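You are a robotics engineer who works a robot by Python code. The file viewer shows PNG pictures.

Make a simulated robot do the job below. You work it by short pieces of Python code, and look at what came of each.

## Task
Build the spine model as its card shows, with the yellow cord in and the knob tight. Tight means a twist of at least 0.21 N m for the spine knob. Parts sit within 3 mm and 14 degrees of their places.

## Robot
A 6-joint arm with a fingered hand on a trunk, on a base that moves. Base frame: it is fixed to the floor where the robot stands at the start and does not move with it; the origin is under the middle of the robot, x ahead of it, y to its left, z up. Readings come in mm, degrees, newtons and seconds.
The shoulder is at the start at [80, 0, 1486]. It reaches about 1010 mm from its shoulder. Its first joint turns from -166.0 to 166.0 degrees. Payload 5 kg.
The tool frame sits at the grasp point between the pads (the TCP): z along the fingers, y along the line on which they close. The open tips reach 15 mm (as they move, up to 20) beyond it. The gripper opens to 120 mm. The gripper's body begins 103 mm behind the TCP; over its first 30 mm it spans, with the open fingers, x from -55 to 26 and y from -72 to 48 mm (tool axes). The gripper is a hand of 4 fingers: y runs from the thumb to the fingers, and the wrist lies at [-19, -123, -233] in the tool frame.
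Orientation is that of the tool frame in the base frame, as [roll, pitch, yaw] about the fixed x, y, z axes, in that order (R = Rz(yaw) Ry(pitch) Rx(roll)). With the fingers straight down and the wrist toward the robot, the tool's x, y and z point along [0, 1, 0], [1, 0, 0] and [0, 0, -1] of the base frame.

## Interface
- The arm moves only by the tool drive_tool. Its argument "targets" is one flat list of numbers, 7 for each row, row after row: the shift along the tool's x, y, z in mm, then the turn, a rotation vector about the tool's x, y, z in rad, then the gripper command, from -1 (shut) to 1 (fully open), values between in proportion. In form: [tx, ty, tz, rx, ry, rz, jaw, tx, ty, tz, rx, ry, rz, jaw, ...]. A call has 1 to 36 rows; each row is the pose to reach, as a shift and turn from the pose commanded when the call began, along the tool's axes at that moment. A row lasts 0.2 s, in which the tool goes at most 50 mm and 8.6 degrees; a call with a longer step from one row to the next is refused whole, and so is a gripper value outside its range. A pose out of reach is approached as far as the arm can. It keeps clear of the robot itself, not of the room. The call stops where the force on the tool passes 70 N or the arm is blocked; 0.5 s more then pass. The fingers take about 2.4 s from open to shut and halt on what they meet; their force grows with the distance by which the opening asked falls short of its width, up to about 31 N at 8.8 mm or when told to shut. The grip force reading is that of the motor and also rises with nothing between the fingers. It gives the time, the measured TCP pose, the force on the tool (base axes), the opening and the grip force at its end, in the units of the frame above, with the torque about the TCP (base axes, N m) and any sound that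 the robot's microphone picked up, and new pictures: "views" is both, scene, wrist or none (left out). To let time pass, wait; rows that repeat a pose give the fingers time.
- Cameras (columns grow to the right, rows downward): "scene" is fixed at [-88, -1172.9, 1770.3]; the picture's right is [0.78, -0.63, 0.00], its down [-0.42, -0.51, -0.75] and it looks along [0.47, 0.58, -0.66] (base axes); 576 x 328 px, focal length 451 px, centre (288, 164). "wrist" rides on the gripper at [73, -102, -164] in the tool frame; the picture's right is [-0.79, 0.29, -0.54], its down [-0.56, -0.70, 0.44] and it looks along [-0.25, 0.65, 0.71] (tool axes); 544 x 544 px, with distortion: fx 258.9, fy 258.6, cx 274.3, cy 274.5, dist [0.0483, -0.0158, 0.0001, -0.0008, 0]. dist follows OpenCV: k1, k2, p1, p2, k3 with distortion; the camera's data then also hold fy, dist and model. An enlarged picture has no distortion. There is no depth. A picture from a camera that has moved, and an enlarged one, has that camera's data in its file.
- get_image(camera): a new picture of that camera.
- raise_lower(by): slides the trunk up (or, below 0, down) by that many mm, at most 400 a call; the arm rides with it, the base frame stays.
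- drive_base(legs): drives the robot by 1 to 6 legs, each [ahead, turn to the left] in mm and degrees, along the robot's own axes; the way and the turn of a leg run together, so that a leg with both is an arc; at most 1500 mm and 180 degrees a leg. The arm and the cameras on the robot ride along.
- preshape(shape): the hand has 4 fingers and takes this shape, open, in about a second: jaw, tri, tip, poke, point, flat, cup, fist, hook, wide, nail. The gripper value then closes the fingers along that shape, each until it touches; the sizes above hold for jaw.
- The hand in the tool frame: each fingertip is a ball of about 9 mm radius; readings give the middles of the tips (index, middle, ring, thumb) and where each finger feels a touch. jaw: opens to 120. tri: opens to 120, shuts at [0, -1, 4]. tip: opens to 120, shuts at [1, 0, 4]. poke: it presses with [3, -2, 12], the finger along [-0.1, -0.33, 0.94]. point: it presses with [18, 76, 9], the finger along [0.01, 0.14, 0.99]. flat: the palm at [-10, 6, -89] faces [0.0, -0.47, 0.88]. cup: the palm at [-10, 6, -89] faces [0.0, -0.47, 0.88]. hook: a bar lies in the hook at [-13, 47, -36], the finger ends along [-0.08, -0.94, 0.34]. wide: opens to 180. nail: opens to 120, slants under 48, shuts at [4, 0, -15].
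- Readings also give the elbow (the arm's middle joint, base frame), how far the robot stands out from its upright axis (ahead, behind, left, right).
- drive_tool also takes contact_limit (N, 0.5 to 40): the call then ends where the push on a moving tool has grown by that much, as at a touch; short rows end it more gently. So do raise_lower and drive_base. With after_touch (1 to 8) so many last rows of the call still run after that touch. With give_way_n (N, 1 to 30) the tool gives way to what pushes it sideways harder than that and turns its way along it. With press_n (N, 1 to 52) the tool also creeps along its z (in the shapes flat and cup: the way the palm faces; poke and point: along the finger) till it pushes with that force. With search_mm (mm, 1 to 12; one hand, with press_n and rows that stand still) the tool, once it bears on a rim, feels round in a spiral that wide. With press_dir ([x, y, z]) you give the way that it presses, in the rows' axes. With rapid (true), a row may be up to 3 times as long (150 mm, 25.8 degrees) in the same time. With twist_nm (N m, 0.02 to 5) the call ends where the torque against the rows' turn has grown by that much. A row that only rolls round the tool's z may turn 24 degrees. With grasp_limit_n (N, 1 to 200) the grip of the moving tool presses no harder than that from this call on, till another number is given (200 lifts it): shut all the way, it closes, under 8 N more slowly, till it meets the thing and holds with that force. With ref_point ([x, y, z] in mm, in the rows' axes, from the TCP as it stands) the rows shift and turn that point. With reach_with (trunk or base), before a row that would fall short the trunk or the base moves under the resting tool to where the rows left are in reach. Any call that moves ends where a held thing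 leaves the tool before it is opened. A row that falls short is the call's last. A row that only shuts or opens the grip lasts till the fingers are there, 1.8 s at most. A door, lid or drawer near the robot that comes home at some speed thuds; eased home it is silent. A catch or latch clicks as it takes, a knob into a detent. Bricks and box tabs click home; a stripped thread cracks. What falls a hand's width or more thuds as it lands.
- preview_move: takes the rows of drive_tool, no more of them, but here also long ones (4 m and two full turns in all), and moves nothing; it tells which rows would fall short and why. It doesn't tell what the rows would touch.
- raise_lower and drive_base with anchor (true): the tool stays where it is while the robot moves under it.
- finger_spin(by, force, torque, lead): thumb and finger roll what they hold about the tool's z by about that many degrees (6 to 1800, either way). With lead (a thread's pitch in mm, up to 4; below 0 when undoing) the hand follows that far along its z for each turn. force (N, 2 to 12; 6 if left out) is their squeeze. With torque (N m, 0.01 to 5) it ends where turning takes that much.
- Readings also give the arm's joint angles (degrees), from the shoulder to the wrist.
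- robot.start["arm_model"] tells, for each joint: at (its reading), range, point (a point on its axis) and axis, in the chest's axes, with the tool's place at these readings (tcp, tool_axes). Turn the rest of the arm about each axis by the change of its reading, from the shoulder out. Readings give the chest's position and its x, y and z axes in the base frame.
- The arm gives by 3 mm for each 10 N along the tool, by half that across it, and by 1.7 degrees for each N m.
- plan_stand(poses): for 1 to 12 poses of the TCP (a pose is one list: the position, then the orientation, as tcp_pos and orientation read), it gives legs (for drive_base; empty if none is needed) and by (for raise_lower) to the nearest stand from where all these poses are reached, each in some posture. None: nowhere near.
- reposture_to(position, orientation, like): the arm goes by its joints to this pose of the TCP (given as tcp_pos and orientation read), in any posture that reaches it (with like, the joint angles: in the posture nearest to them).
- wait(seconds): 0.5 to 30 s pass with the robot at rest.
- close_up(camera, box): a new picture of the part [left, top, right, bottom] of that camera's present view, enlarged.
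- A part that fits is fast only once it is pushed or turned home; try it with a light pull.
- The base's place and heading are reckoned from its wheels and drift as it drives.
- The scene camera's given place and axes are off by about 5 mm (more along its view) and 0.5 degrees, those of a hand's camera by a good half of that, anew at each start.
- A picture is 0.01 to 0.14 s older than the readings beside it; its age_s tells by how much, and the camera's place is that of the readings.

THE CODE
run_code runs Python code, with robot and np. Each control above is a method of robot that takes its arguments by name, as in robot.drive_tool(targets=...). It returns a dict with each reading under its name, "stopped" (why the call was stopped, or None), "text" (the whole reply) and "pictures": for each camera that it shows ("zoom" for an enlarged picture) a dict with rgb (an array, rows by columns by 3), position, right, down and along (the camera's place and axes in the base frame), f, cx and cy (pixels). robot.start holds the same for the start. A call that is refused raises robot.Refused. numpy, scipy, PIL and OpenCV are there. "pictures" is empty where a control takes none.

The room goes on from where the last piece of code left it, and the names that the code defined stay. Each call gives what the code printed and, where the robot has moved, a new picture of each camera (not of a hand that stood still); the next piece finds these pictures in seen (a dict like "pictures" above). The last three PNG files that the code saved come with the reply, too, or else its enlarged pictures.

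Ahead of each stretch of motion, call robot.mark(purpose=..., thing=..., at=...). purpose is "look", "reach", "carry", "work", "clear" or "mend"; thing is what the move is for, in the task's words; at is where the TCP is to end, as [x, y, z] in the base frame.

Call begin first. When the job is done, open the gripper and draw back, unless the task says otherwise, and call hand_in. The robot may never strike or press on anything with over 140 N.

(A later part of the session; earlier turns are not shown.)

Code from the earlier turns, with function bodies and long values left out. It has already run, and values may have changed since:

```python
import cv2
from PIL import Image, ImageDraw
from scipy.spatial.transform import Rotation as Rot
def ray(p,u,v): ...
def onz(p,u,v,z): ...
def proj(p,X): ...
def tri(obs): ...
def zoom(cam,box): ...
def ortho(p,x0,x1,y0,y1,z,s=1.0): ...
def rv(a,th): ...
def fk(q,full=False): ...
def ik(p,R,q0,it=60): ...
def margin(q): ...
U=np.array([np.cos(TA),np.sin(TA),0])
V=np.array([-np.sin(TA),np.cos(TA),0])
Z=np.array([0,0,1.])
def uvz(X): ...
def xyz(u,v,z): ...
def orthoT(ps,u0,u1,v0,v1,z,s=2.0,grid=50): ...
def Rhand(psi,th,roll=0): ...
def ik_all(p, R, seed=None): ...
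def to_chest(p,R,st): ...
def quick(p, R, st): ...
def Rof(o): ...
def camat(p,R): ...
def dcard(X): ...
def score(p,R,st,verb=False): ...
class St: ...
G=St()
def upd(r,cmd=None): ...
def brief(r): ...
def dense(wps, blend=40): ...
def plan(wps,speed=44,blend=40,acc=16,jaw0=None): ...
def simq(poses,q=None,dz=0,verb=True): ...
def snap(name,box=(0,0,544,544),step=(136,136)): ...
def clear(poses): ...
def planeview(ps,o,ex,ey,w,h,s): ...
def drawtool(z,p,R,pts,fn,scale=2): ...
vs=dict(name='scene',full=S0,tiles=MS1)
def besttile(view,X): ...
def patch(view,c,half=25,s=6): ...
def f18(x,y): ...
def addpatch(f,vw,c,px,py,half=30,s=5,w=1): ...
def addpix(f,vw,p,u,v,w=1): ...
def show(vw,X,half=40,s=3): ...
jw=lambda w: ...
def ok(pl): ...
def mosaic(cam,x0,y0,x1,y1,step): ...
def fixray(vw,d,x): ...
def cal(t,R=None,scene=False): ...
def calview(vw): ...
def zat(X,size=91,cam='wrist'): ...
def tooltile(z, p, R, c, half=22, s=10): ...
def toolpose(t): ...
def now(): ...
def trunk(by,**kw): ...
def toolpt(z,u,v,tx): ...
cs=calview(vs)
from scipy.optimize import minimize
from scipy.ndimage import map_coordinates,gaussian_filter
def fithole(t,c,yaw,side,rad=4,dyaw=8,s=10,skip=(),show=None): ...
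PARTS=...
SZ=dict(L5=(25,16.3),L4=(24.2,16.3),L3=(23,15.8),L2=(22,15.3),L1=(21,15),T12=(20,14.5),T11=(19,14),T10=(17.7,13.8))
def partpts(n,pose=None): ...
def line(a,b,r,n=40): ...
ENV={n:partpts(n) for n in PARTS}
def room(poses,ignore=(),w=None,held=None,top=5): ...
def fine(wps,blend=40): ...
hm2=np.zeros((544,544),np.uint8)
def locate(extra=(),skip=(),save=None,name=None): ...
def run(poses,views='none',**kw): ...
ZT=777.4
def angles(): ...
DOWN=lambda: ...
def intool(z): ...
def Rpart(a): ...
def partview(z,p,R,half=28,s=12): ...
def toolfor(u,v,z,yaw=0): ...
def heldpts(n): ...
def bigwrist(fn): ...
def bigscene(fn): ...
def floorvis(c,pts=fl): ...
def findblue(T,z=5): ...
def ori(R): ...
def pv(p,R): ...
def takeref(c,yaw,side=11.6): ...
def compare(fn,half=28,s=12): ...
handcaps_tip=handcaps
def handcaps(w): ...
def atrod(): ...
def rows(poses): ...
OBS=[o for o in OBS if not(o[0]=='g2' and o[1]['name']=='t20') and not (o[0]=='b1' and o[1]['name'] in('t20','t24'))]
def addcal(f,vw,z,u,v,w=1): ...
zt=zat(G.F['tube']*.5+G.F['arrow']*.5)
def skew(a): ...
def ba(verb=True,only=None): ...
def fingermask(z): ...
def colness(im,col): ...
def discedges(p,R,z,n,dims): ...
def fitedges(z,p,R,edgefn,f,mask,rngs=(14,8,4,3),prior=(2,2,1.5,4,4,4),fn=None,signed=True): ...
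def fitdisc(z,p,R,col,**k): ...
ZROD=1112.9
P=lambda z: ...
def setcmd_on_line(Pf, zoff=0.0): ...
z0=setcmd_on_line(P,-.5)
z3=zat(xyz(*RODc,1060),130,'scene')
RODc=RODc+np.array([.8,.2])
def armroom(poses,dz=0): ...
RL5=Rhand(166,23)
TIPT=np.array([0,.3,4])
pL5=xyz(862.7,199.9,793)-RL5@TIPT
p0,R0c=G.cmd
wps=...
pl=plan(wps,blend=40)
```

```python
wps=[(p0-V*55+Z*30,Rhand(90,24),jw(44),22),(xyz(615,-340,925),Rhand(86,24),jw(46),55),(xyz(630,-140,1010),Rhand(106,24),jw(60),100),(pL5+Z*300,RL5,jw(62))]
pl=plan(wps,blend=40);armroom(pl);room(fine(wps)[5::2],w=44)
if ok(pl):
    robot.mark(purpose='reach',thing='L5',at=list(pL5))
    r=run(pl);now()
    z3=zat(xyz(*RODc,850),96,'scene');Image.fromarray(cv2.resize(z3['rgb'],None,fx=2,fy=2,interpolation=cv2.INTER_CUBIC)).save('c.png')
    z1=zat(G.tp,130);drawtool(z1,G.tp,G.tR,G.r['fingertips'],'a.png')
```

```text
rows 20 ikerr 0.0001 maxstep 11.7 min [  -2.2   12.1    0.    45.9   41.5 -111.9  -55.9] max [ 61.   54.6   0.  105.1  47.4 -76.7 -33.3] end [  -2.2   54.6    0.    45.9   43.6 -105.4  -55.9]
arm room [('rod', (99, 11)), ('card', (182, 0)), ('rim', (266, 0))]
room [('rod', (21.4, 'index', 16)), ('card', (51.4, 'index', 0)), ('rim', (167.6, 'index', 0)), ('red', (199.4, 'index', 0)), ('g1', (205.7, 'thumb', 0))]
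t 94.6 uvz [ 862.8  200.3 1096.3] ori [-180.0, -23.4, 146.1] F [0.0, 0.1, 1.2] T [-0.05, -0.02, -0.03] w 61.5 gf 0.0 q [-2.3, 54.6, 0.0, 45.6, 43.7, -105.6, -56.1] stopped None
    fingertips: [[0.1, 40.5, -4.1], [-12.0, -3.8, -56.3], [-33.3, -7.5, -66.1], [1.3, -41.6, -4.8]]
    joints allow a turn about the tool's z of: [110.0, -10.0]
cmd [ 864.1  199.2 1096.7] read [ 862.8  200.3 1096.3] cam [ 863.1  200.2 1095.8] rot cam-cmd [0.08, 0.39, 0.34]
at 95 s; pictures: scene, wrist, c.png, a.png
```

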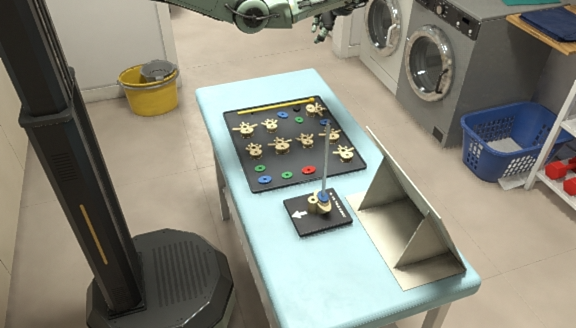

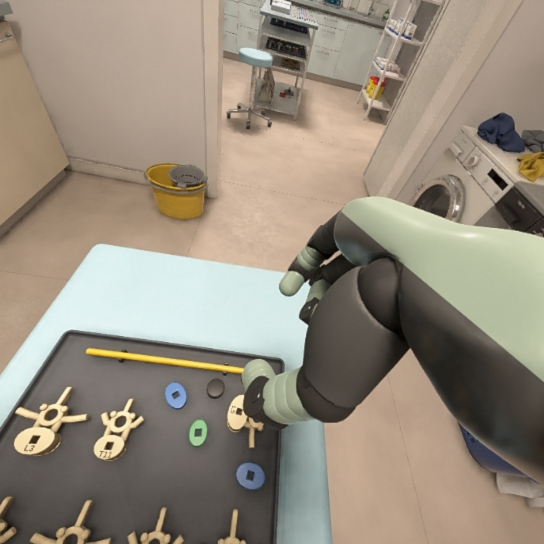

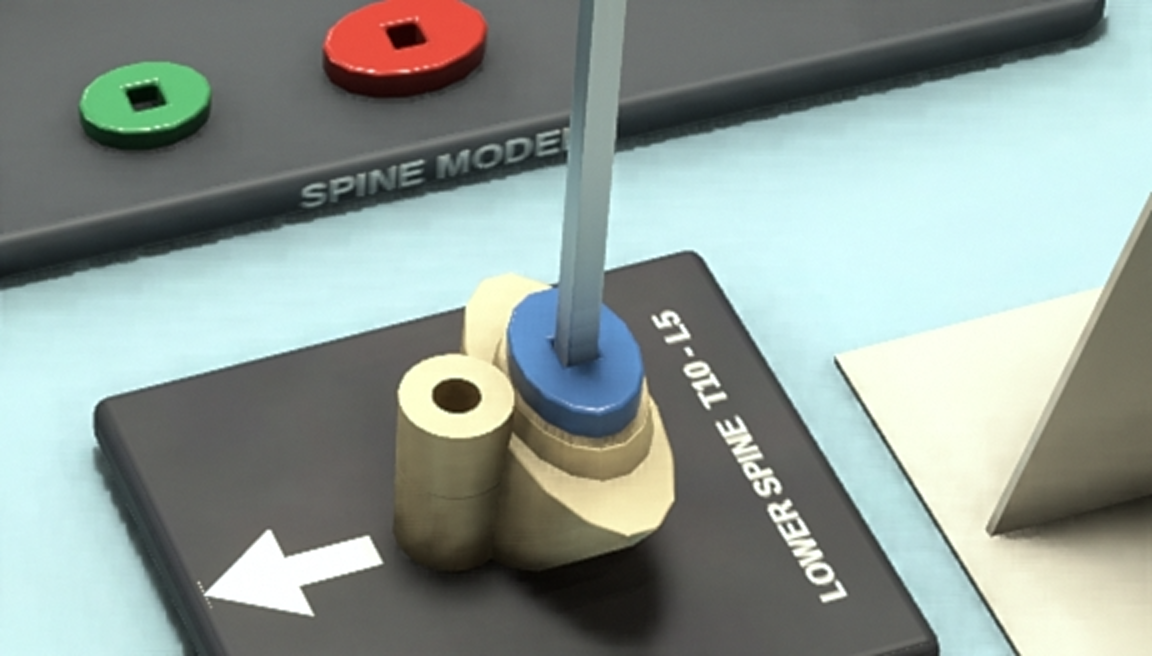

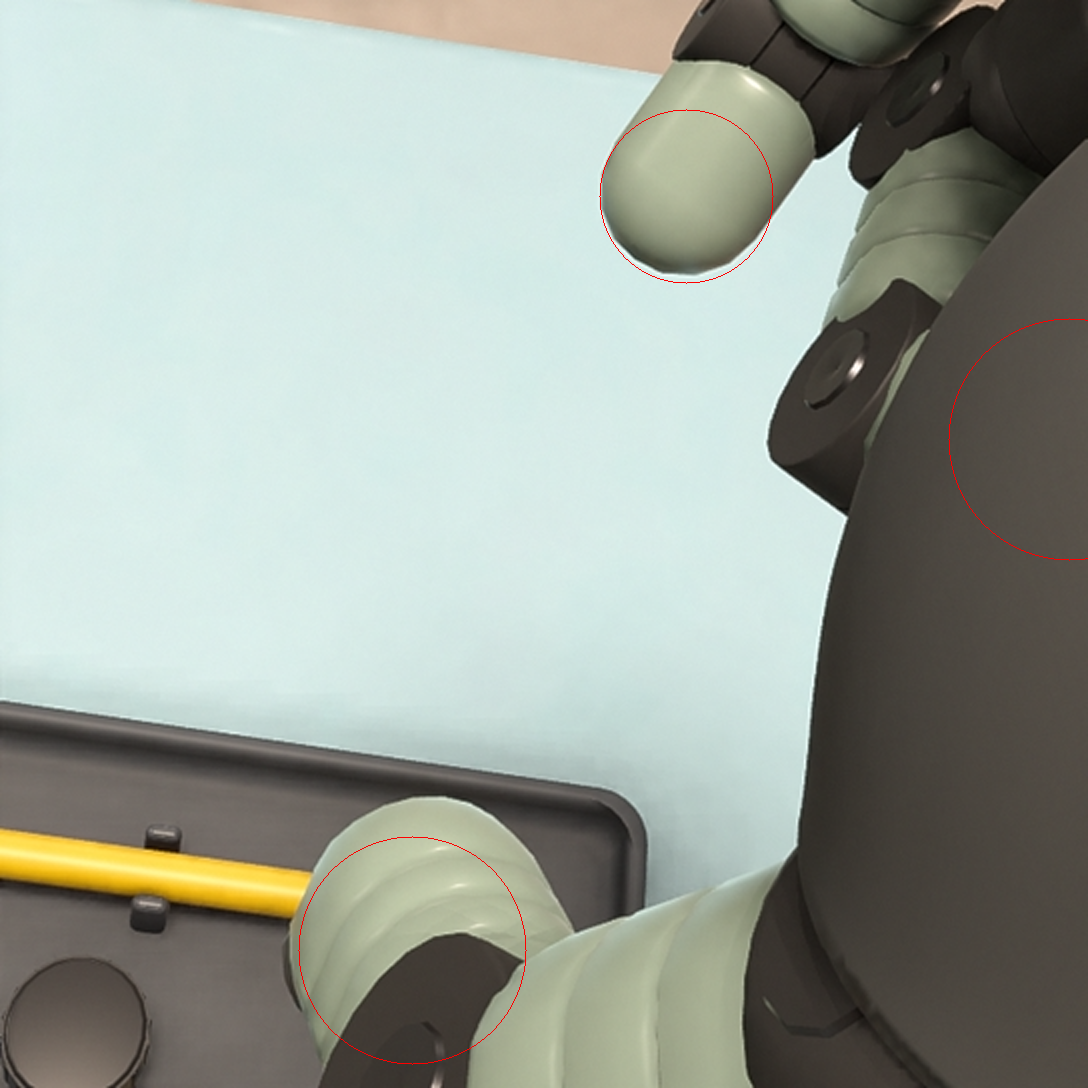

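```python
locate(name='overL5',skip=('L5',))
v5=snap('overL5b',(60,320,333,430),(91,110));v5['R']=G.tR;v5['vw']=OBS[-1][1]
for n in('L3','b3','T12'): OBS.append((n,vs,(lambda X:(Rot.from_rotvec(np.radians([-0.02,-0.24,0.11])).inv().apply((X-cs['full']['position'])/np.linalg.norm(X-cs['full']['position']))))(xyz(*PARTS[n][:3])),1))
ba(only=('L3','b3','T11','g2','T12'))
Image.fromarray(orthoT(calview(v5)['tiles'],570,900,170,300,794.5,3,10)).save('b.png')
c0=G.cmd;r=robot.preshape(shape='tip');upd(r,c0);G.jaw=1;G.shape='tip'
_hn=handcaps
def handcaps(w): return handcaps_tip(w) if G.shape=='tip' else _hn(w)
G.cmd=(G.wp.copy(),G.cmd[1])
trunk(-257)
wps=[(pL5+Z*24,RL5,jw(63))];pl=plan(wps,speed=5,acc=5);pl=[(p,R,jw(63)) for p,R,j in pl];simq(pl)
if ok(pl+[(pL5,RL5,0)]):
    run(pl);locate(save='a.png',extra=('L5',));z1=zat(G.tp+G.tR@np.array([0,0,15]),130);drawtool(z1,G.tp,G.tR,G.r['fingertips'],'c.png')
```

```text
cmd [ 864.1  199.2 1096.7] read [ 862.8  200.3 1096.3] cam [ 863.1  200.2 1095.8] rot cam-cmd [0.08, 0.39, 0.34]
delta [ 1.3 -2.1 -0.5] world tool [ 864.4  198.1 1095.2] minus cmd [ 0.3 -1.1 -1.5] [('L3', 0.08, np.float64(-90.0)), ('T11', 0.2, np.float64(-90.0)), ('b2', 0.09, np.float64(80.6)), ('b3', 1.44, np.float64(41.7)), ('g2', 0.45, np.float64(7.7))]
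L3 [596.2 143.1 802. ] [0.0, 0.1]
T11 [689.9 142.7 799.4] [0.2, 0.1, 0.1, 0.2]
T12 [594.9  17.7 800.1] [0.0, 0.1]
b3 [755.6 218.7 786.6] [0.2, 0.7]
g2 [805.  169.8 784.9] [0.2, 0.2, 0.1, 0.5, 0.2]
[('t16', [0.3, 0.4, 0.9], [-0.0, -0.01, 0.02]), ('t18', [0.4, 0.2, 0.5], [0.0, -0.03, -0.01]), ('t20', [-0.4, -0.5, -0.7], [-0.02, 0.01, 0.03]), ('t24', [0.1, 0.8, 0.6], [0.01, 0.0, -0.02]), ('t78', [-0.9, -0.9, -1.1], [0.02, -0.05, -0.01]), ('overL5', [0.8, -1.1, -0.3], [-0.08, -0.05, 0.01])]
t 99.2 uvz [863.8 200.3 840. ] ori [180.0, -23.1, 145.9] F [0.8, -0.7, -0.8] T [0.02, 0.03, 0.0] w 114.5 gf 0.0 q [-2.2, 54.5, 0.0, 45.9, 43.7, -105.5, -56.0] stopped None
    fingertips: [[1.8, 68.7, 2.8], [-12.0, -3.8, -56.3], [-33.3, -7.5, -66.1], [0.1, -70.1, 1.4]]
chest [ 165.3   28.  1228.3]
rows 4 ikerr 0.0 maxstep 0.9 min [  -2.3   54.3    0.    43.    43.  -104.7  -58.1] max [  -2.2   54.5    0.    45.    43.4 -103.   -56.6] end [  -2.3   54.3    0.    43.    43.  -103.   -58.1]
t 100.5 uvz [862.9 201.2 820.3] ori [180.0, -23.2, 145.9] F [-0.5, -0.1, 0.4] T [0.01, -0.01, -0.02] w 66.6 gf 0.0 q [-2.3, 54.2, 0.0, 43.1, 43.2, -103.3, -58.1] stopped None
    fingertips: [[-0.2, 40.1, 5.2], [-12.0, -3.8, -56.3], [-33.3, -7.5, -66.1], [-0.2, -43.9, 4.0]]
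    joints allow a turn about the tool's z of: [120.0, -10.0]
cmd [864.1 199.2 820.7] read [862.9 201.2 820.3] cam [862.  200.2 820.7] rot cam-cmd [0.1, 0.14, 0.17]
delta [ 2.9 -1.4 -1.6] world tool [864.9 198.8 819.1] minus cmd [ 0.8 -0.4 -1.6] [('L5', 0.2, np.float64(172.0)), ('b2', 0.06, np.float64(80.5)), ('b3', 1.59, np.float64(41.6)), ('g2', 0.36, np.float64(7.6))]
at 100 s; pictures: scene, wrist, b.png, a.png, c.png
```

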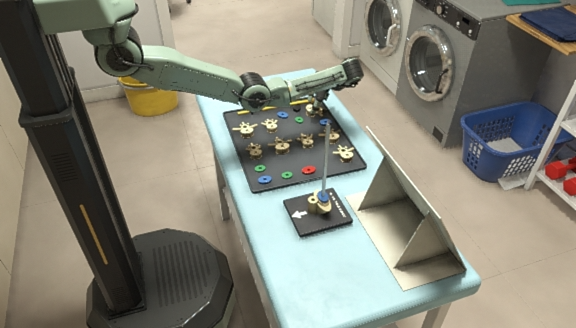

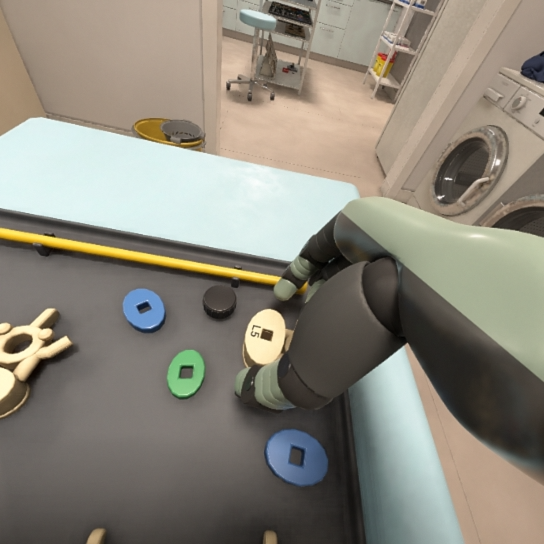

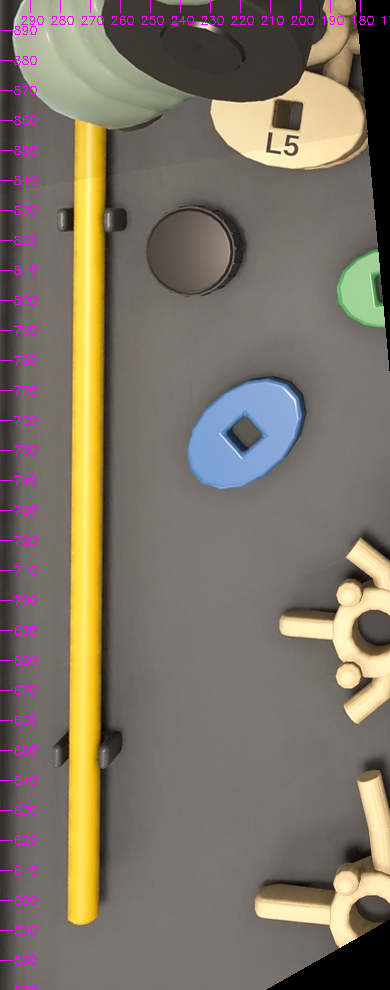

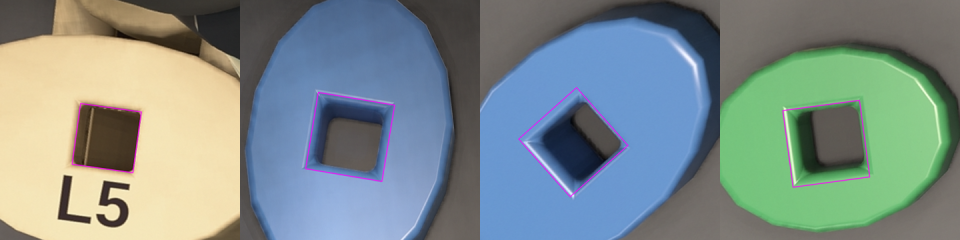

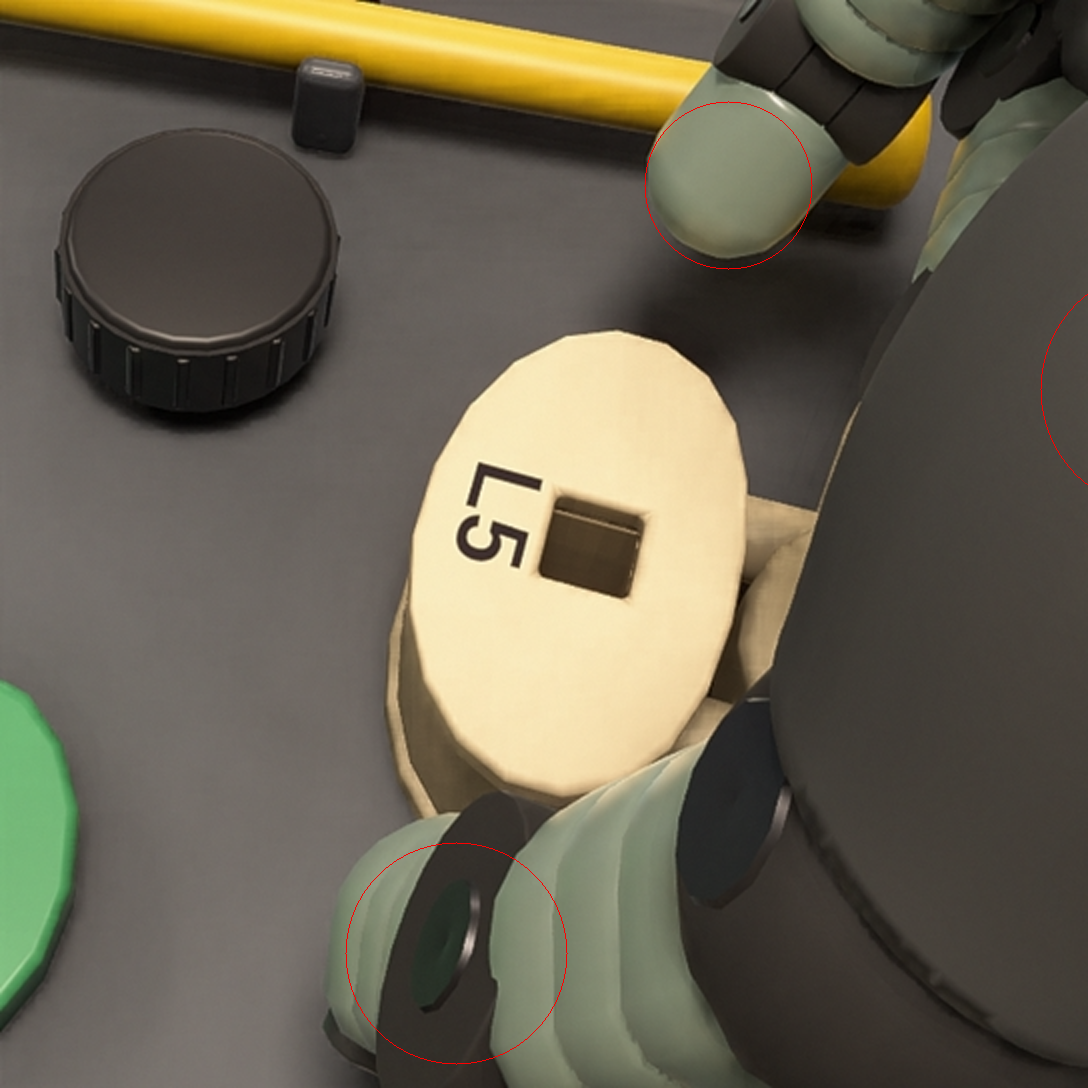

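```python
PARTS['b3']=(755.6,218.4,786.8,41.6);ENV['b3']=partpts('b3')
G.cmd=(G.wp.copy(),G.cmd[1])
pL5=xyz(862.7,199.9,794.5)-RL5@np.array([0,-1,4.3])
pl=plan([(pL5,RL5,G.jaw)],speed=10,acc=5)+[(pL5,RL5,-1)]*2
room([(pL5,RL5,jw(66))])
run(pl,grasp_limit_n=9);angles();locate(skip=('L5',))
def takeref(c,yaw,side=11.6,dl=None,size=91,at=None):
    dl=G.dl if dl is None else dl;c=np.array(c)-uvz(dl)
    z=zat(xyz(*c) if at is None else at,size);c_,y,im=fithole(z,c,yaw,side,rad=3,dyaw=4);print('ref',c_+uvz(dl),round(y,1))
    G.ref=dict(z=intool(z),p=G.tR.T@(xyz(*c_)-G.tp),R=G.tR.T@Rpart(y));print('in tool',G.ref['p']);G.hp=G.ref['p'].copy();G.hR=G.ref['R'].copy()
takeref(PARTS['L5'][:3],172,9.2);del ENV['L5']
robot.mark(purpose='carry',thing='L5',at=list(xyz(715,-286,860)))
G.cmd=(G.wp.copy(),G.cmd[1])
run([(G.cmd[0]+Z*h,RL5,-1) for h in(4,12,22,28)]);angles();compare('a.png',32,10)
```

```text
room [('L5', (6.2, 'thumb', 0)), ('cord', (7.8, 'index', 0)), ('b2', (24.0, 'thumb', 0)), ('rim', (24.3, 'ring', 0)), ('g2', (27.5, 'thumb', 0))]
t 103.5 uvz [861.3 203.1 799.9] ori [180.0, -23.2, 145.9] F [0.1, -0.1, -0.6] T [0.02, 0.0, 0.02] w 44.7 gf 8.6 q [-2.5, 53.9, 0.0, 40.5, 42.8, -100.9, -60.1] stopped None
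    mean force: [-0.08, 0.29, -0.23]
    fingertips: [[-0.2, 30.9, 3.8], [-11.2, -5.1, -65.8], [-33.3, -6.8, -74.1], [-0.1, -32.4, 2.2]]
    touch: [[1.2, 23.4, 4.8], -, -, [-1.3, -25.2, 2.8]]
    joints allow a turn about the tool's z of: [150.0, -10.0]
index normal down deg 2.7 len 7.7 contact rel tcp [ 2.7 23.4 -3.9]
thumb normal down deg 8.0 len 7.3 contact rel tcp [ -5.9 -24.5  -3.1]
cmd [864.6 200.5 798.5] read [861.3 203.1 799.9] cam [860.9 202.3 801. ] rot cam-cmd [0.06, 0.19, 0.12]
delta [ 2.8 -1.9 -1.7] world tool [863.7 200.5 799.3] minus cmd [-0.9  0.   0.9] [('b2', 0.11, np.float64(80.4)), ('b3', 0.14, np.float64(41.8)), ('g2', 0.38, np.float64(7.9))]
ref [862.9 199.9 804. ] 172.6
in tool [ 2.4 -0.8 -4. ]
t 104.8 uvz [861.8 202.7 828.1] ori [180.0, -23.2, 145.9] F [0.1, -0.5, -1.0] T [0.01, 0.01, -0.01] w 44.8 gf 9.3 q [-2.5, 54.1, 0.0, 44.6, 43.4, -104.1, -57.0] stopped None
    fingertips: [[-0.3, 30.2, 4.9], [-10.8, -2.9, -69.2], [-33.4, -4.7, -76.1], [-0.1, -32.4, 2.2]]
    touch: [[1.2, 23.9, 4.5], -, -, [-0.6, -24.8, 3.2]]
    joints allow a turn about the tool's z of: [120.0, -10.0]
index normal down deg -8.5 len 6.5 contact rel tcp [ 2.9 23.9 -3.7]
thumb normal down deg 8.4 len 7.7 contact rel tcp [ -6.6 -23.9  -3.2]
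cmd [863.7 200.5 827.3] read [861.8 202.7 828.1] cam [860.9 204.  827.9] rot cam-cmd [0.16, 0.13, 0.09]
at 105 s; pictures: scene, wrist, a.png
```

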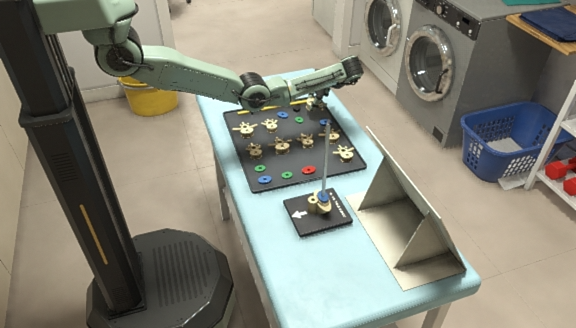

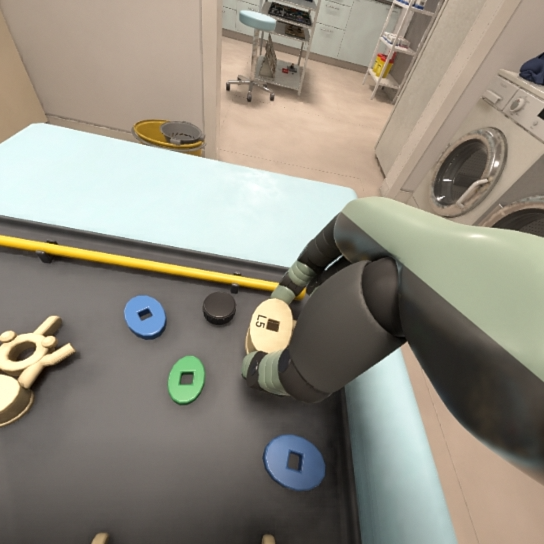

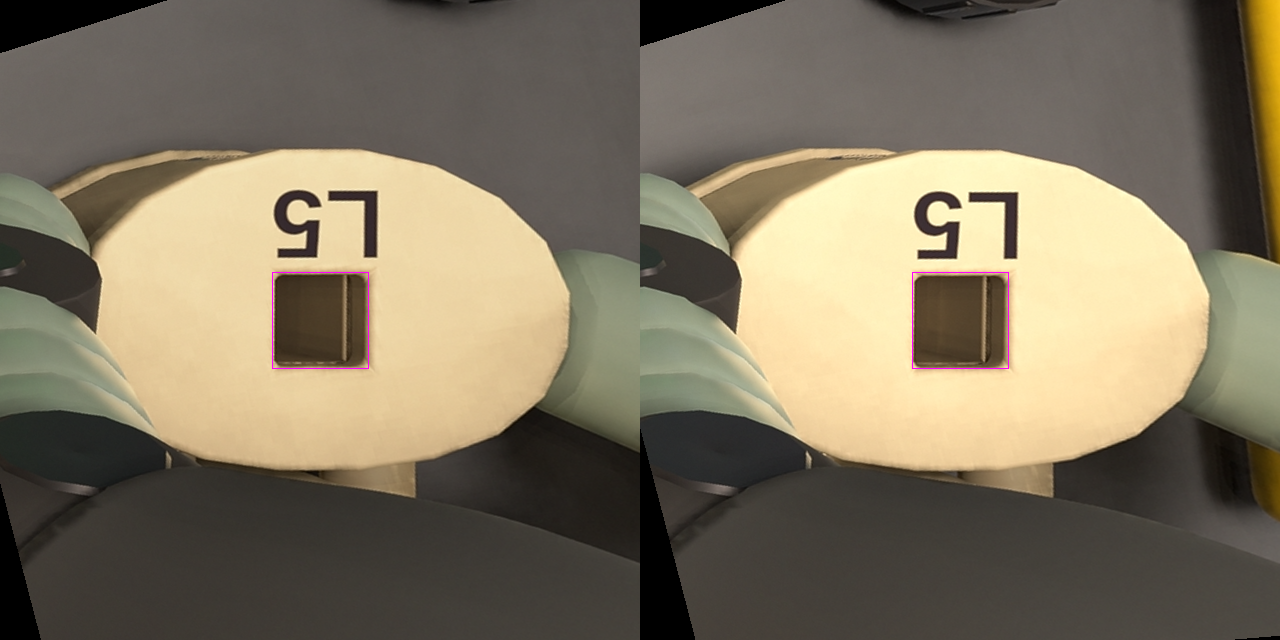

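```python
trunk(256)
RODc=np.array([715.5,-286.0])
def heldpts(n):
    P=partpts(n,(0,0,0,0));X=np.c_[P[:,:3]@U,P[:,:3]@V,P[:,2]];return np.c_[G.hp+X@G.hR.T,P[:,3]][::2]
H=PARTS['L5'][2]-ZT
p1,R1=toolfor(RODc[0]-28,RODc[1]+4,ZROD+H+10);print(uvz(p1),np.round(uvz(R1[:,0]),2).tolist())
wps=[(xyz(790,20,1110),Rhand(85,23),-1,200),(p1+V*50+Z*4,Rhand(5,23),-1,60),(p1,R1,-1)]
pl=plan(wps,speed=42,acc=12);armroom(pl);room(fine(wps)[::3],w=48,held=heldpts('L5'))
low=toolfor(*RODc,868);room([(low[0],low[1],0)],w=48)
if len(pl)<=35 and ok(pl+[(low[0],low[1],-1)]):
    r=run(pl);atrod()
```

```text
t 108.5 uvz [ 861.9  204.5 1082.8] ori [180.0, -23.2, 145.9] F [1.5, 0.6, -0.1] T [-0.01, 0.0, 0.0] w 44.8 gf 9.0 q [-2.5, 54.4, 0.0, 44.6, 43.5, -104.3, -56.8] stopped None
    fingertips: [[-0.3, 30.2, 4.9], [-10.8, -2.9, -69.2], [-33.1, -4.7, -78.1], [-0.3, -32.1, 2.7]]
    touch: [[1.5, 23.9, 4.8], -, -, [-1.7, -24.9, 3.4]]
chest [ 165.5   29.9 1481.6]
[ 686.8 -282.7 1144.8] [0.91, -0.1, 0.39]
rows 27 ikerr 0.0001 maxstep 8.3 min [  -1.7   10.8    0.    48.1  -28.  -106.7  -54.8] max [ 27.   52.4   0.  133.8  44.5 -98.2  60. ] end [  27.    16.7    0.   126.3  -28.  -106.4   60. ]
arm room [('rod', (211, 8)), ('card', (264, 5)), ('T12', (287, 10))]
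room [('rod', (13.3, 'held', 55)), ('card', (149.2, 'index', 43)), ('cord', (259.2, 'held', 0)), ('knob', (265.8, 'held', 0)), ('b2', (275.1, 'held', 0))]
room [('rod', (10.1, 'palm', 0)), ('card', (94.1, 'cam', 0)), ('rim', (112.0, 'thumb', 0)), ('red', (140.9, 'thumb', 0)), ('g1', (148.8, 'thumb', 0))]
t 114.4 uvz [ 686.8 -280.1 1149.4] ori [179.8, -23.0, -26.5] F [0.1, -0.5, -1.3] T [0.02, 0.0, -0.02] w 44.7 gf 9.2 q [26.6, 17.1, 0.0, 127.0, -28.6, -107.4, 59.5] stopped None
    fingertips: [[-0.3, 30.2, 4.9], [-10.8, -2.9, -69.2], [-33.1, -4.7, -78.1], [-0.4, -31.9, 3.0]]
    touch: [[1.1, 23.6, 4.7], -, -, [-1.2, -25.4, 3.4]]
    joints allow a turn about the tool's z of: [10.0, -150.0]
index normal down deg -6.0 len 6.7 contact rel tcp [  0.2 -23.8  -3.8]
thumb normal down deg 5.8 len 6.6 contact rel tcp [ 3.  25.2 -3.7]
cmd [ 686.8 -282.7 1144.8] read [ 686.8 -280.1 1149.4] cam [ 687.4 -280.8 1148.7] rot cam-cmd [0.0, 0.23, 0.09]
pred tip px [367.9 579.1]
at 114 s; pictures: scene, wrist, a.png, b.png, c.png
```

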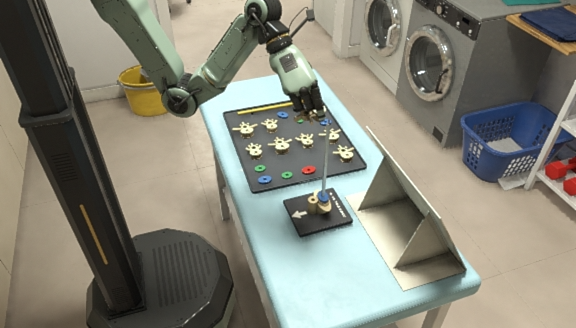

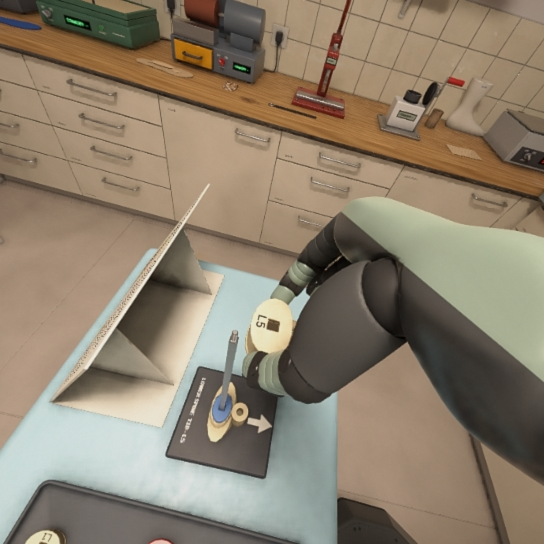

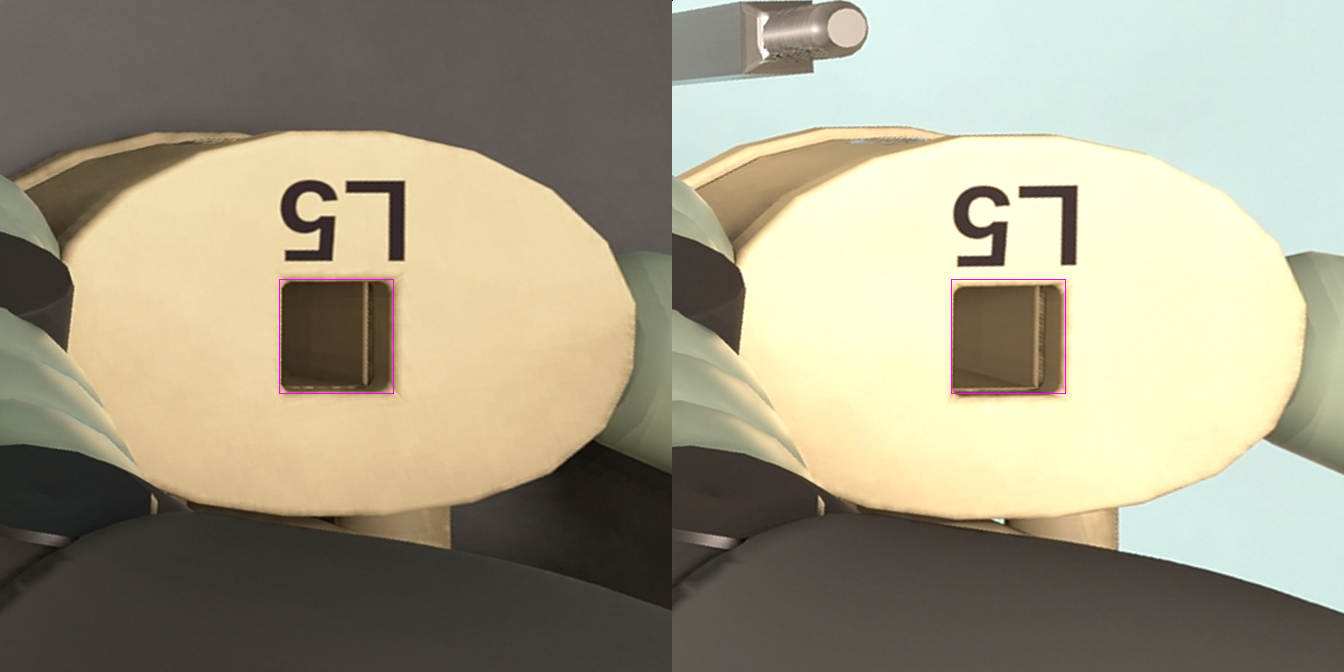

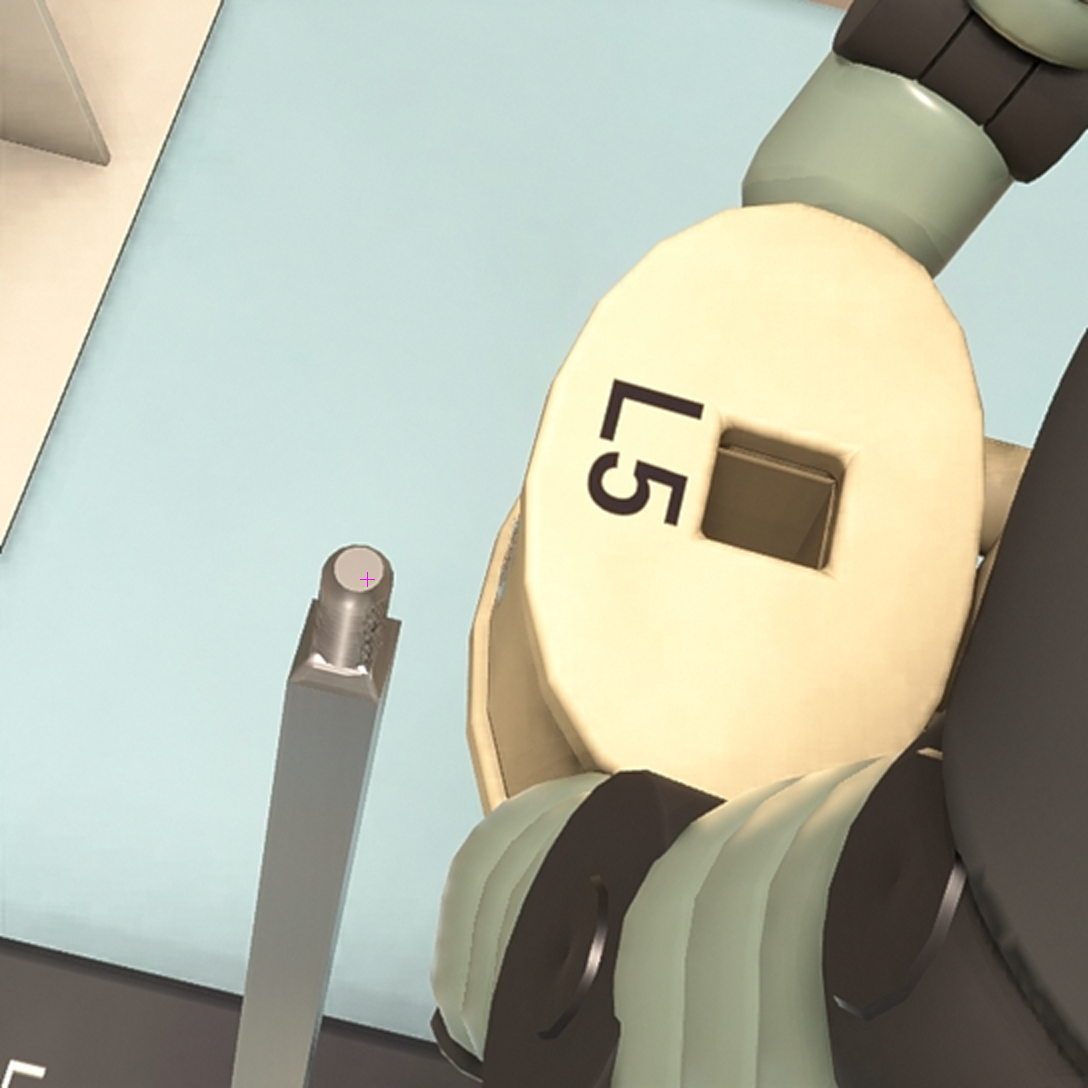

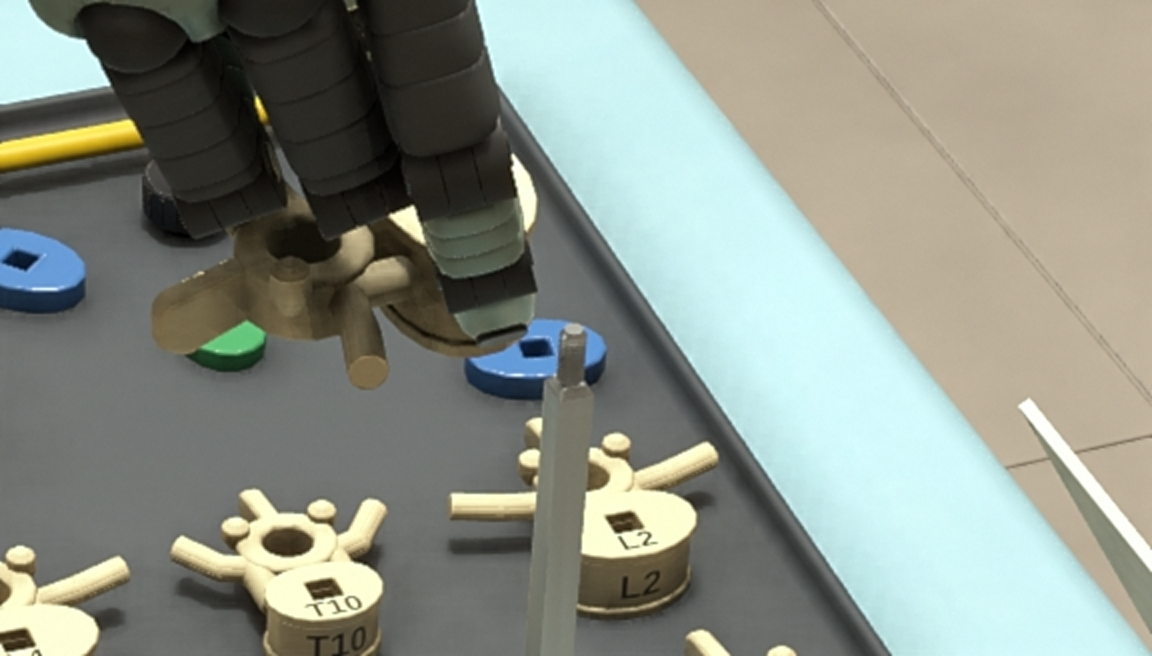

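```python
def fitcircle(t,c,rad,search=4,s=12,arc=(0,360)):
    half=rad+search+3;im=orthoT(t,c[0]-half,c[0]+half,c[1]-half,c[1]+half,c[2],s,0);f=gaussian_filter(im.astype(float),(1,1,0));th=np.radians(np.linspace(*arc,36,endpoint=False))
    def smp(x,r): return np.stack([map_coordinates(f[...,k],[(half-x[0]-r*np.cos(th))*s,(half-x[1]-r*np.sin(th))*s],order=1) for k in range(3)],1)
    def sc(x):
        A,B,C=smp(x,rad-.3),smp(x,rad+.3),smp(x,rad-.9);return -(np.sqrt(np.linalg.norm(A-B,axis=1)+1).mean()-np.sqrt(np.linalg.norm(A-C,axis=1)+1).mean())
    x=min([np.array([a,b]) for a in np.arange(-search,search+.1,.3) for b in np.arange(-search,search+.1,.3)],key=sc)
    x=minimize(sc,x,method='Nelder-Mead',options=dict(initial_simplex=[x,x+[.2,0],x+[0,.2]])).x
    cv2.circle(im,(int((half-x[1])*s*8),int((half-x[0])*s*8)),int(rad*s*8),(255,0,255),1,cv2.LINE_AA,3)
    return np.array([c[0]+x[0],c[1]+x[1],c[2]]),cv2.resize(im,(240,240))
AR=uvz(G.F['arrow']);dl78=[w for w in [o[1] for o in OBS] if w['name']=='t78'][0]['corr'][:3]
c_=uvz(onz(zt,434/2,839/2,AR[2]-dl78[2]));ATPL=cv2.cvtColor(orthoT(zt,c_[0]-4,c_[0]+28,c_[1]-19,c_[1]+19,c_[2],8,0),cv2.COLOR_RGB2GRAY)
def fitarrow(t):
    im=orthoT(t,AR[0]-10,AR[0]+34,AR[1]-25,AR[1]+25,AR[2],8,0);m=cv2.matchTemplate(cv2.cvtColor(im,cv2.COLOR_RGB2GRAY),ATPL,cv2.TM_CCOEFF_NORMED);k=np.unravel_index(m.argmax(),m.shape)
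    return np.array([AR[0]+6-k[0]/8,AR[1]+6-k[1]/8,AR[2]]),m.max(),cv2.resize(im,(240,240))
def visible(X,m=6):
    c=camat(G.tp,G.tR);uv=proj(c,X)[0]
    return (X-c['position'])@c['along']>30 and uv.min()>14 and uv.max()<530 and not hm2[int(uv[1])-m:int(uv[1])+m+1,int(uv[0])-m:int(uv[0])+m+1].any()
def locrod(tip=True,tube=False,skip=(),fn='b.png'):
    n0=len(OBS);locate(skip=skip);rays=[];ims=[];c=cal(camat(G.tp,G.tR),G.tR)['position']
    for n,(c_,y) in G.meas.items(): rays.append((n,xyz(*PARTS[n][:3]),xyz(*c_),.35))
    if visible(G.F['arrow']+U*12,10):
        c_,q,im=fitarrow(zat(G.F['arrow']+U*12));ims.append(im)
        if q>.9: rays.append(('arrow',xyz(*AR),xyz(*c_),.3))
    if tube: c_,im=fitcircle(zat(G.F['tube']),uvz(G.F['tube']),5.6);ims.append(im);rays.append(('tube',G.F['tube'],xyz(*c_),.3))
    if tip is not False:
        if tip is True: c_,im=fitcircle(zat(xyz(*RODc,ZROD)),(*RODc,ZROD),2.05);ims.append(im)
        else: c_=uvz(onz(G.z1,tip[0]/2,tip[1]/2,ZROD))
        rays.append(('tip',xyz(*RODc,ZROD),xyz(*c_),.08))
    wt=np.ones(len(rays))
    for it in range(6):
        A=np.eye(3)/1.5**2;b=np.zeros(3);D=[(Y-c)/np.linalg.norm(Y-c) for n,X,Y,s in rays]
        for k,d,(n,X,Y,s) in zip(wt,D,rays): M=(np.eye(3)-np.outer(d,d))*k/s**2;A=A+M;b+=M@(X-Y)
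        dl=np.linalg.solve(A,b);e=np.array([np.linalg.norm(np.cross(d,X-Y-dl)) for d,(n,X,Y,s) in zip(D,rays)]);wt=1/(1+(e/.8)**2)
    G.dl=dl;G.wp=G.tp+dl;print('ROD delta',uvz(dl),'world tool',uvz(G.wp),'minus cmd',uvz(G.wp-G.cmd[0]),[(r[0],round(float(x),2)) for r,x in zip(rays,e)])
    if ims and fn: Image.fromarray(np.hstack(ims)).save(fn)
def vertmodel(n):
    sl,sa=SZ[n];h=PARTS[n][2]-ZT;E=[]
    for t in np.radians(np.arange(0,360,4.)):
        T=np.array([-sa*np.sin(t),sl*np.cos(t),0]);T/=np.linalg.norm(T)
        E.append((np.array([sa*np.cos(t),sl*np.sin(t),-.3]),T,'top'));E.append((np.array([(sa+.8)*np.cos(t),(sl+.8)*np.sin(t),1.2-h]),T,'rim'))
    for k in range(4):
        a=np.pi/2*k;nn=np.array([np.cos(a),np.sin(a),0]);e=np.cross(Z,nn)
        E+=[(nn*4.6+e*s,e,'hole') for s in np.linspace(-3.4,3.4,7)]
    return E
def lum(im): return np.log(im.astype(float).mean(2)+25)+1.5*(im[...,0].astype(float)-im[...,2])/(im.astype(float).sum(2)+30)
def learn(n):
    z,p,R=G.ref['z'],G.ref['p'],G.ref['R'];f=gaussian_filter(lum(z['rgb']),.8);m=vmask(z);cam=R.T@(z['position']-p);out=[];sl,sa=SZ[n]
    for X,T,k in vertmodel(n):
        if k=='rim':
            Y=X+(cam-X)*(0-X[2])/(cam[2]-X[2])
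            if (Y[0]/sa)**2+(Y[1]/sl)**2<1.12 or np.cross(T,Z)@(cam-X)<0 or (X[0]<-3 and abs(X[1])<sl*.85): continue
        uv=proj(z,p+R@X)[0];t=proj(z,p+R@(X+.1*T))[0]-uv;t/=np.linalg.norm(t);nr=np.array([t[1],-t[0]])
        if uv.min()<12 or uv.max()>532 or m[int(uv[1]),int(uv[0])]: continue
        s=np.arange(-6,6.01,.25);S=uv+s[:,None]*nr-.5;pr=map_coordinates(f,[S[:,1],S[:,0]],order=1);g=np.abs(pr[8:]-pr[:-8]);s=s[4:-4];j=g.argmax()
        if g[j]<.08 or j in(0,len(s)-1): continue
        w=np.maximum(g-.7*g[j],0)*(abs(s-s[j])<2);o,d=ray(z,*(uv+nr*(w@s)/w.sum()));o=R.T@(o-p);d=R.T@d;out.append((o+d*(X[2]-o[2])/d[2],T,1))
    G.ref['E']=out;return out
def vmask(z):
    m=np.zeros(z['rgb'].shape[:2],np.uint8);T=np.array(G.r['fingertips'])
    for c,rad in ((T[3],12.5),(T[3]+[0,-8,-22],14.5),(T[3]+[0,-10,-40],15)):
        uv=proj(z,c)[0];cv2.circle(m,(int(uv[0]),int(uv[1])),int(rad*z['f']/((c-z['position'])@z['along'])),1,-1)
    c0=camat(np.zeros(3),np.eye(3));poly=np.array([proj(z,c0['position']+ray(c0,u,v)[1]*150)[0] for u,v in[(318,275),(299,310),(290,345),(280,400),(400,400),(400,250)]])
    cv2.fillPoly(m,[poly.astype(np.int32)],1);return m
def fitvert(n,fn='a.png'):
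    E=G.ref.get('E') or learn(n);z=G.z2
    p,R,im=fitedges(z,G.ref['p'],G.ref['R'],lambda p,R:E,lum(z['rgb']),vmask(z),rngs=(9,5,3,3),prior=(2,2,.7,4,4,4))
    if fn: Image.fromarray(im).save(fn)
    return p,R
G.hp,G.hR=fitvert('L5');locrod(tube=True)
```

```text
fit shift [-0.32, -0.3, -0.67] turn [0.1, -2.0, 0.7] n 79 med px 0.24
cmd [ 686.8 -282.7 1144.8] read [ 686.8 -280.1 1149.4] cam [ 687.4 -280.8 1148.7] rot cam-cmd [0.0, 0.23, 0.09]
delta [3.9 3.6 0.5] world tool [ 691.3 -277.2 1149.2] minus cmd [4.4 5.5 4.4] [('L3', 0.26, np.float64(-94.0)), ('b2', 0.1, np.float64(76.5))]
ROD delta [-0.9  0.8  0.1] world tool [ 686.5 -280.  1148.8] minus cmd [-0.4  2.7  4. ] [('L3', 5.84), ('b2', 5.06), ('arrow', 0.78), ('tube', 0.84), ('tip', 0.04)]
at 114 s; pictures: a.png, b.png
```

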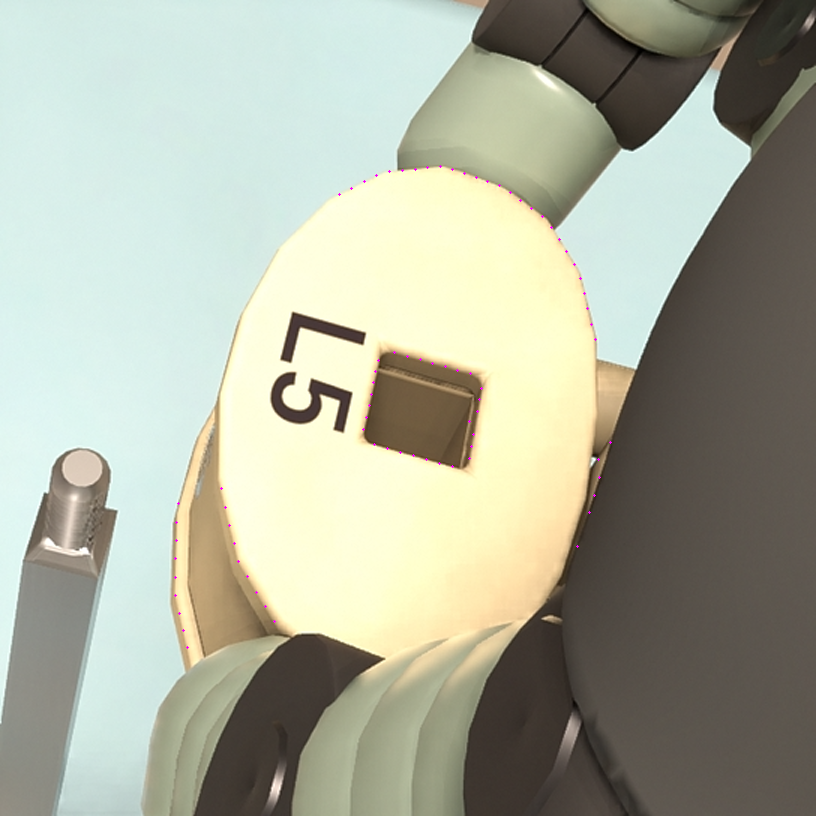

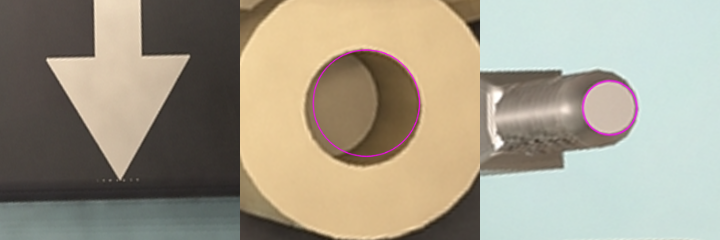

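```python
OBS=[o for o in OBS if o[1]['name']!='t114']
_proj=proj
def proj(p,X):
    uv=_proj(p,X)
    if 'dist' in p and p['dist'] is not None and np.any(p['dist']):
        d=np.atleast_2d(X)-p['position'];uv[(d@p['along'])/np.linalg.norm(d,axis=1)<.5]=-999
    return uv
G.cmd=(G.wp.copy(),G.cmd[1])
pl=plan([(*P(ZROD+H+8),8),P(ZROD+H+3)],speed=14,acc=7);simq(pl)
run(pl)
pl=[P(z) for z in np.linspace(ZROD+H+3,1088,6)[1:]]
run(pl,contact_limit=4);angles();compare('a.png')
```

```text
rows 4 ikerr 0.0 maxstep 2.5 min [  25.    17.7    0.   120.   -30.4 -107.    60.1] max [  26.3   20.2    0.   125.6  -28.8 -105.7   61.6] end [  25.    20.     0.   120.   -30.4 -105.7   61.6]
t 115.6 uvz [ 715.1 -286.2 1137.1] ori [179.8, -21.5, -27.1] F [0.0, 0.6, -0.8] T [0.02, 0.03, 0.01] w 44.7 gf 8.8 q [25.1, 19.9, 0.0, 120.3, -30.0, -105.6, 61.5] stopped None
    fingertips: [[-0.3, 30.2, 4.9], [-10.8, -2.9, -69.2], [-33.1, -4.7, -78.1], [-0.4, -31.9, 3.0]]
    touch: [[1.1, 23.4, 4.7], -, -, [-2.6, -25.0, 3.3]]
    joints allow a turn about the tool's z of: [10.0, -150.0]
t 118.2 uvz [ 715.4 -284.9 1083.3] ori [179.7, -21.4, -27.0] F [-0.5, -0.1, 0.0] T [0.01, -0.01, -0.01] w 44.7 gf 8.6 q [24.9, 14.8, 0.0, 116.6, -29.2, -98.0, 66.0] stopped None
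    fingertips: [[-0.2, 31.6, 4.3], [-10.8, -2.9, -69.2], [-33.1, -4.7, -78.1], [-0.4, -31.9, 3.0]]
    touch: [[1.4, 24.2, 5.3], -, -, [-1.5, -24.9, 2.9]]
    joints allow a turn about the tool's z of: [30.0, -160.0]
index normal down deg 2.9 len 7.6 contact rel tcp [  0.3 -24.4  -4.3]
thumb normal down deg 2.2 len 7.1 contact rel tcp [ 2.6 24.7 -3.4]
cmd [ 715.  -286.4 1084. ] read [ 715.4 -284.9 1083.3] cam [ 717.2 -286.  1084.1] rot cam-cmd [0.03, -0.24, 0.34]
at 118 s; pictures: scene, wrist, a.png
```

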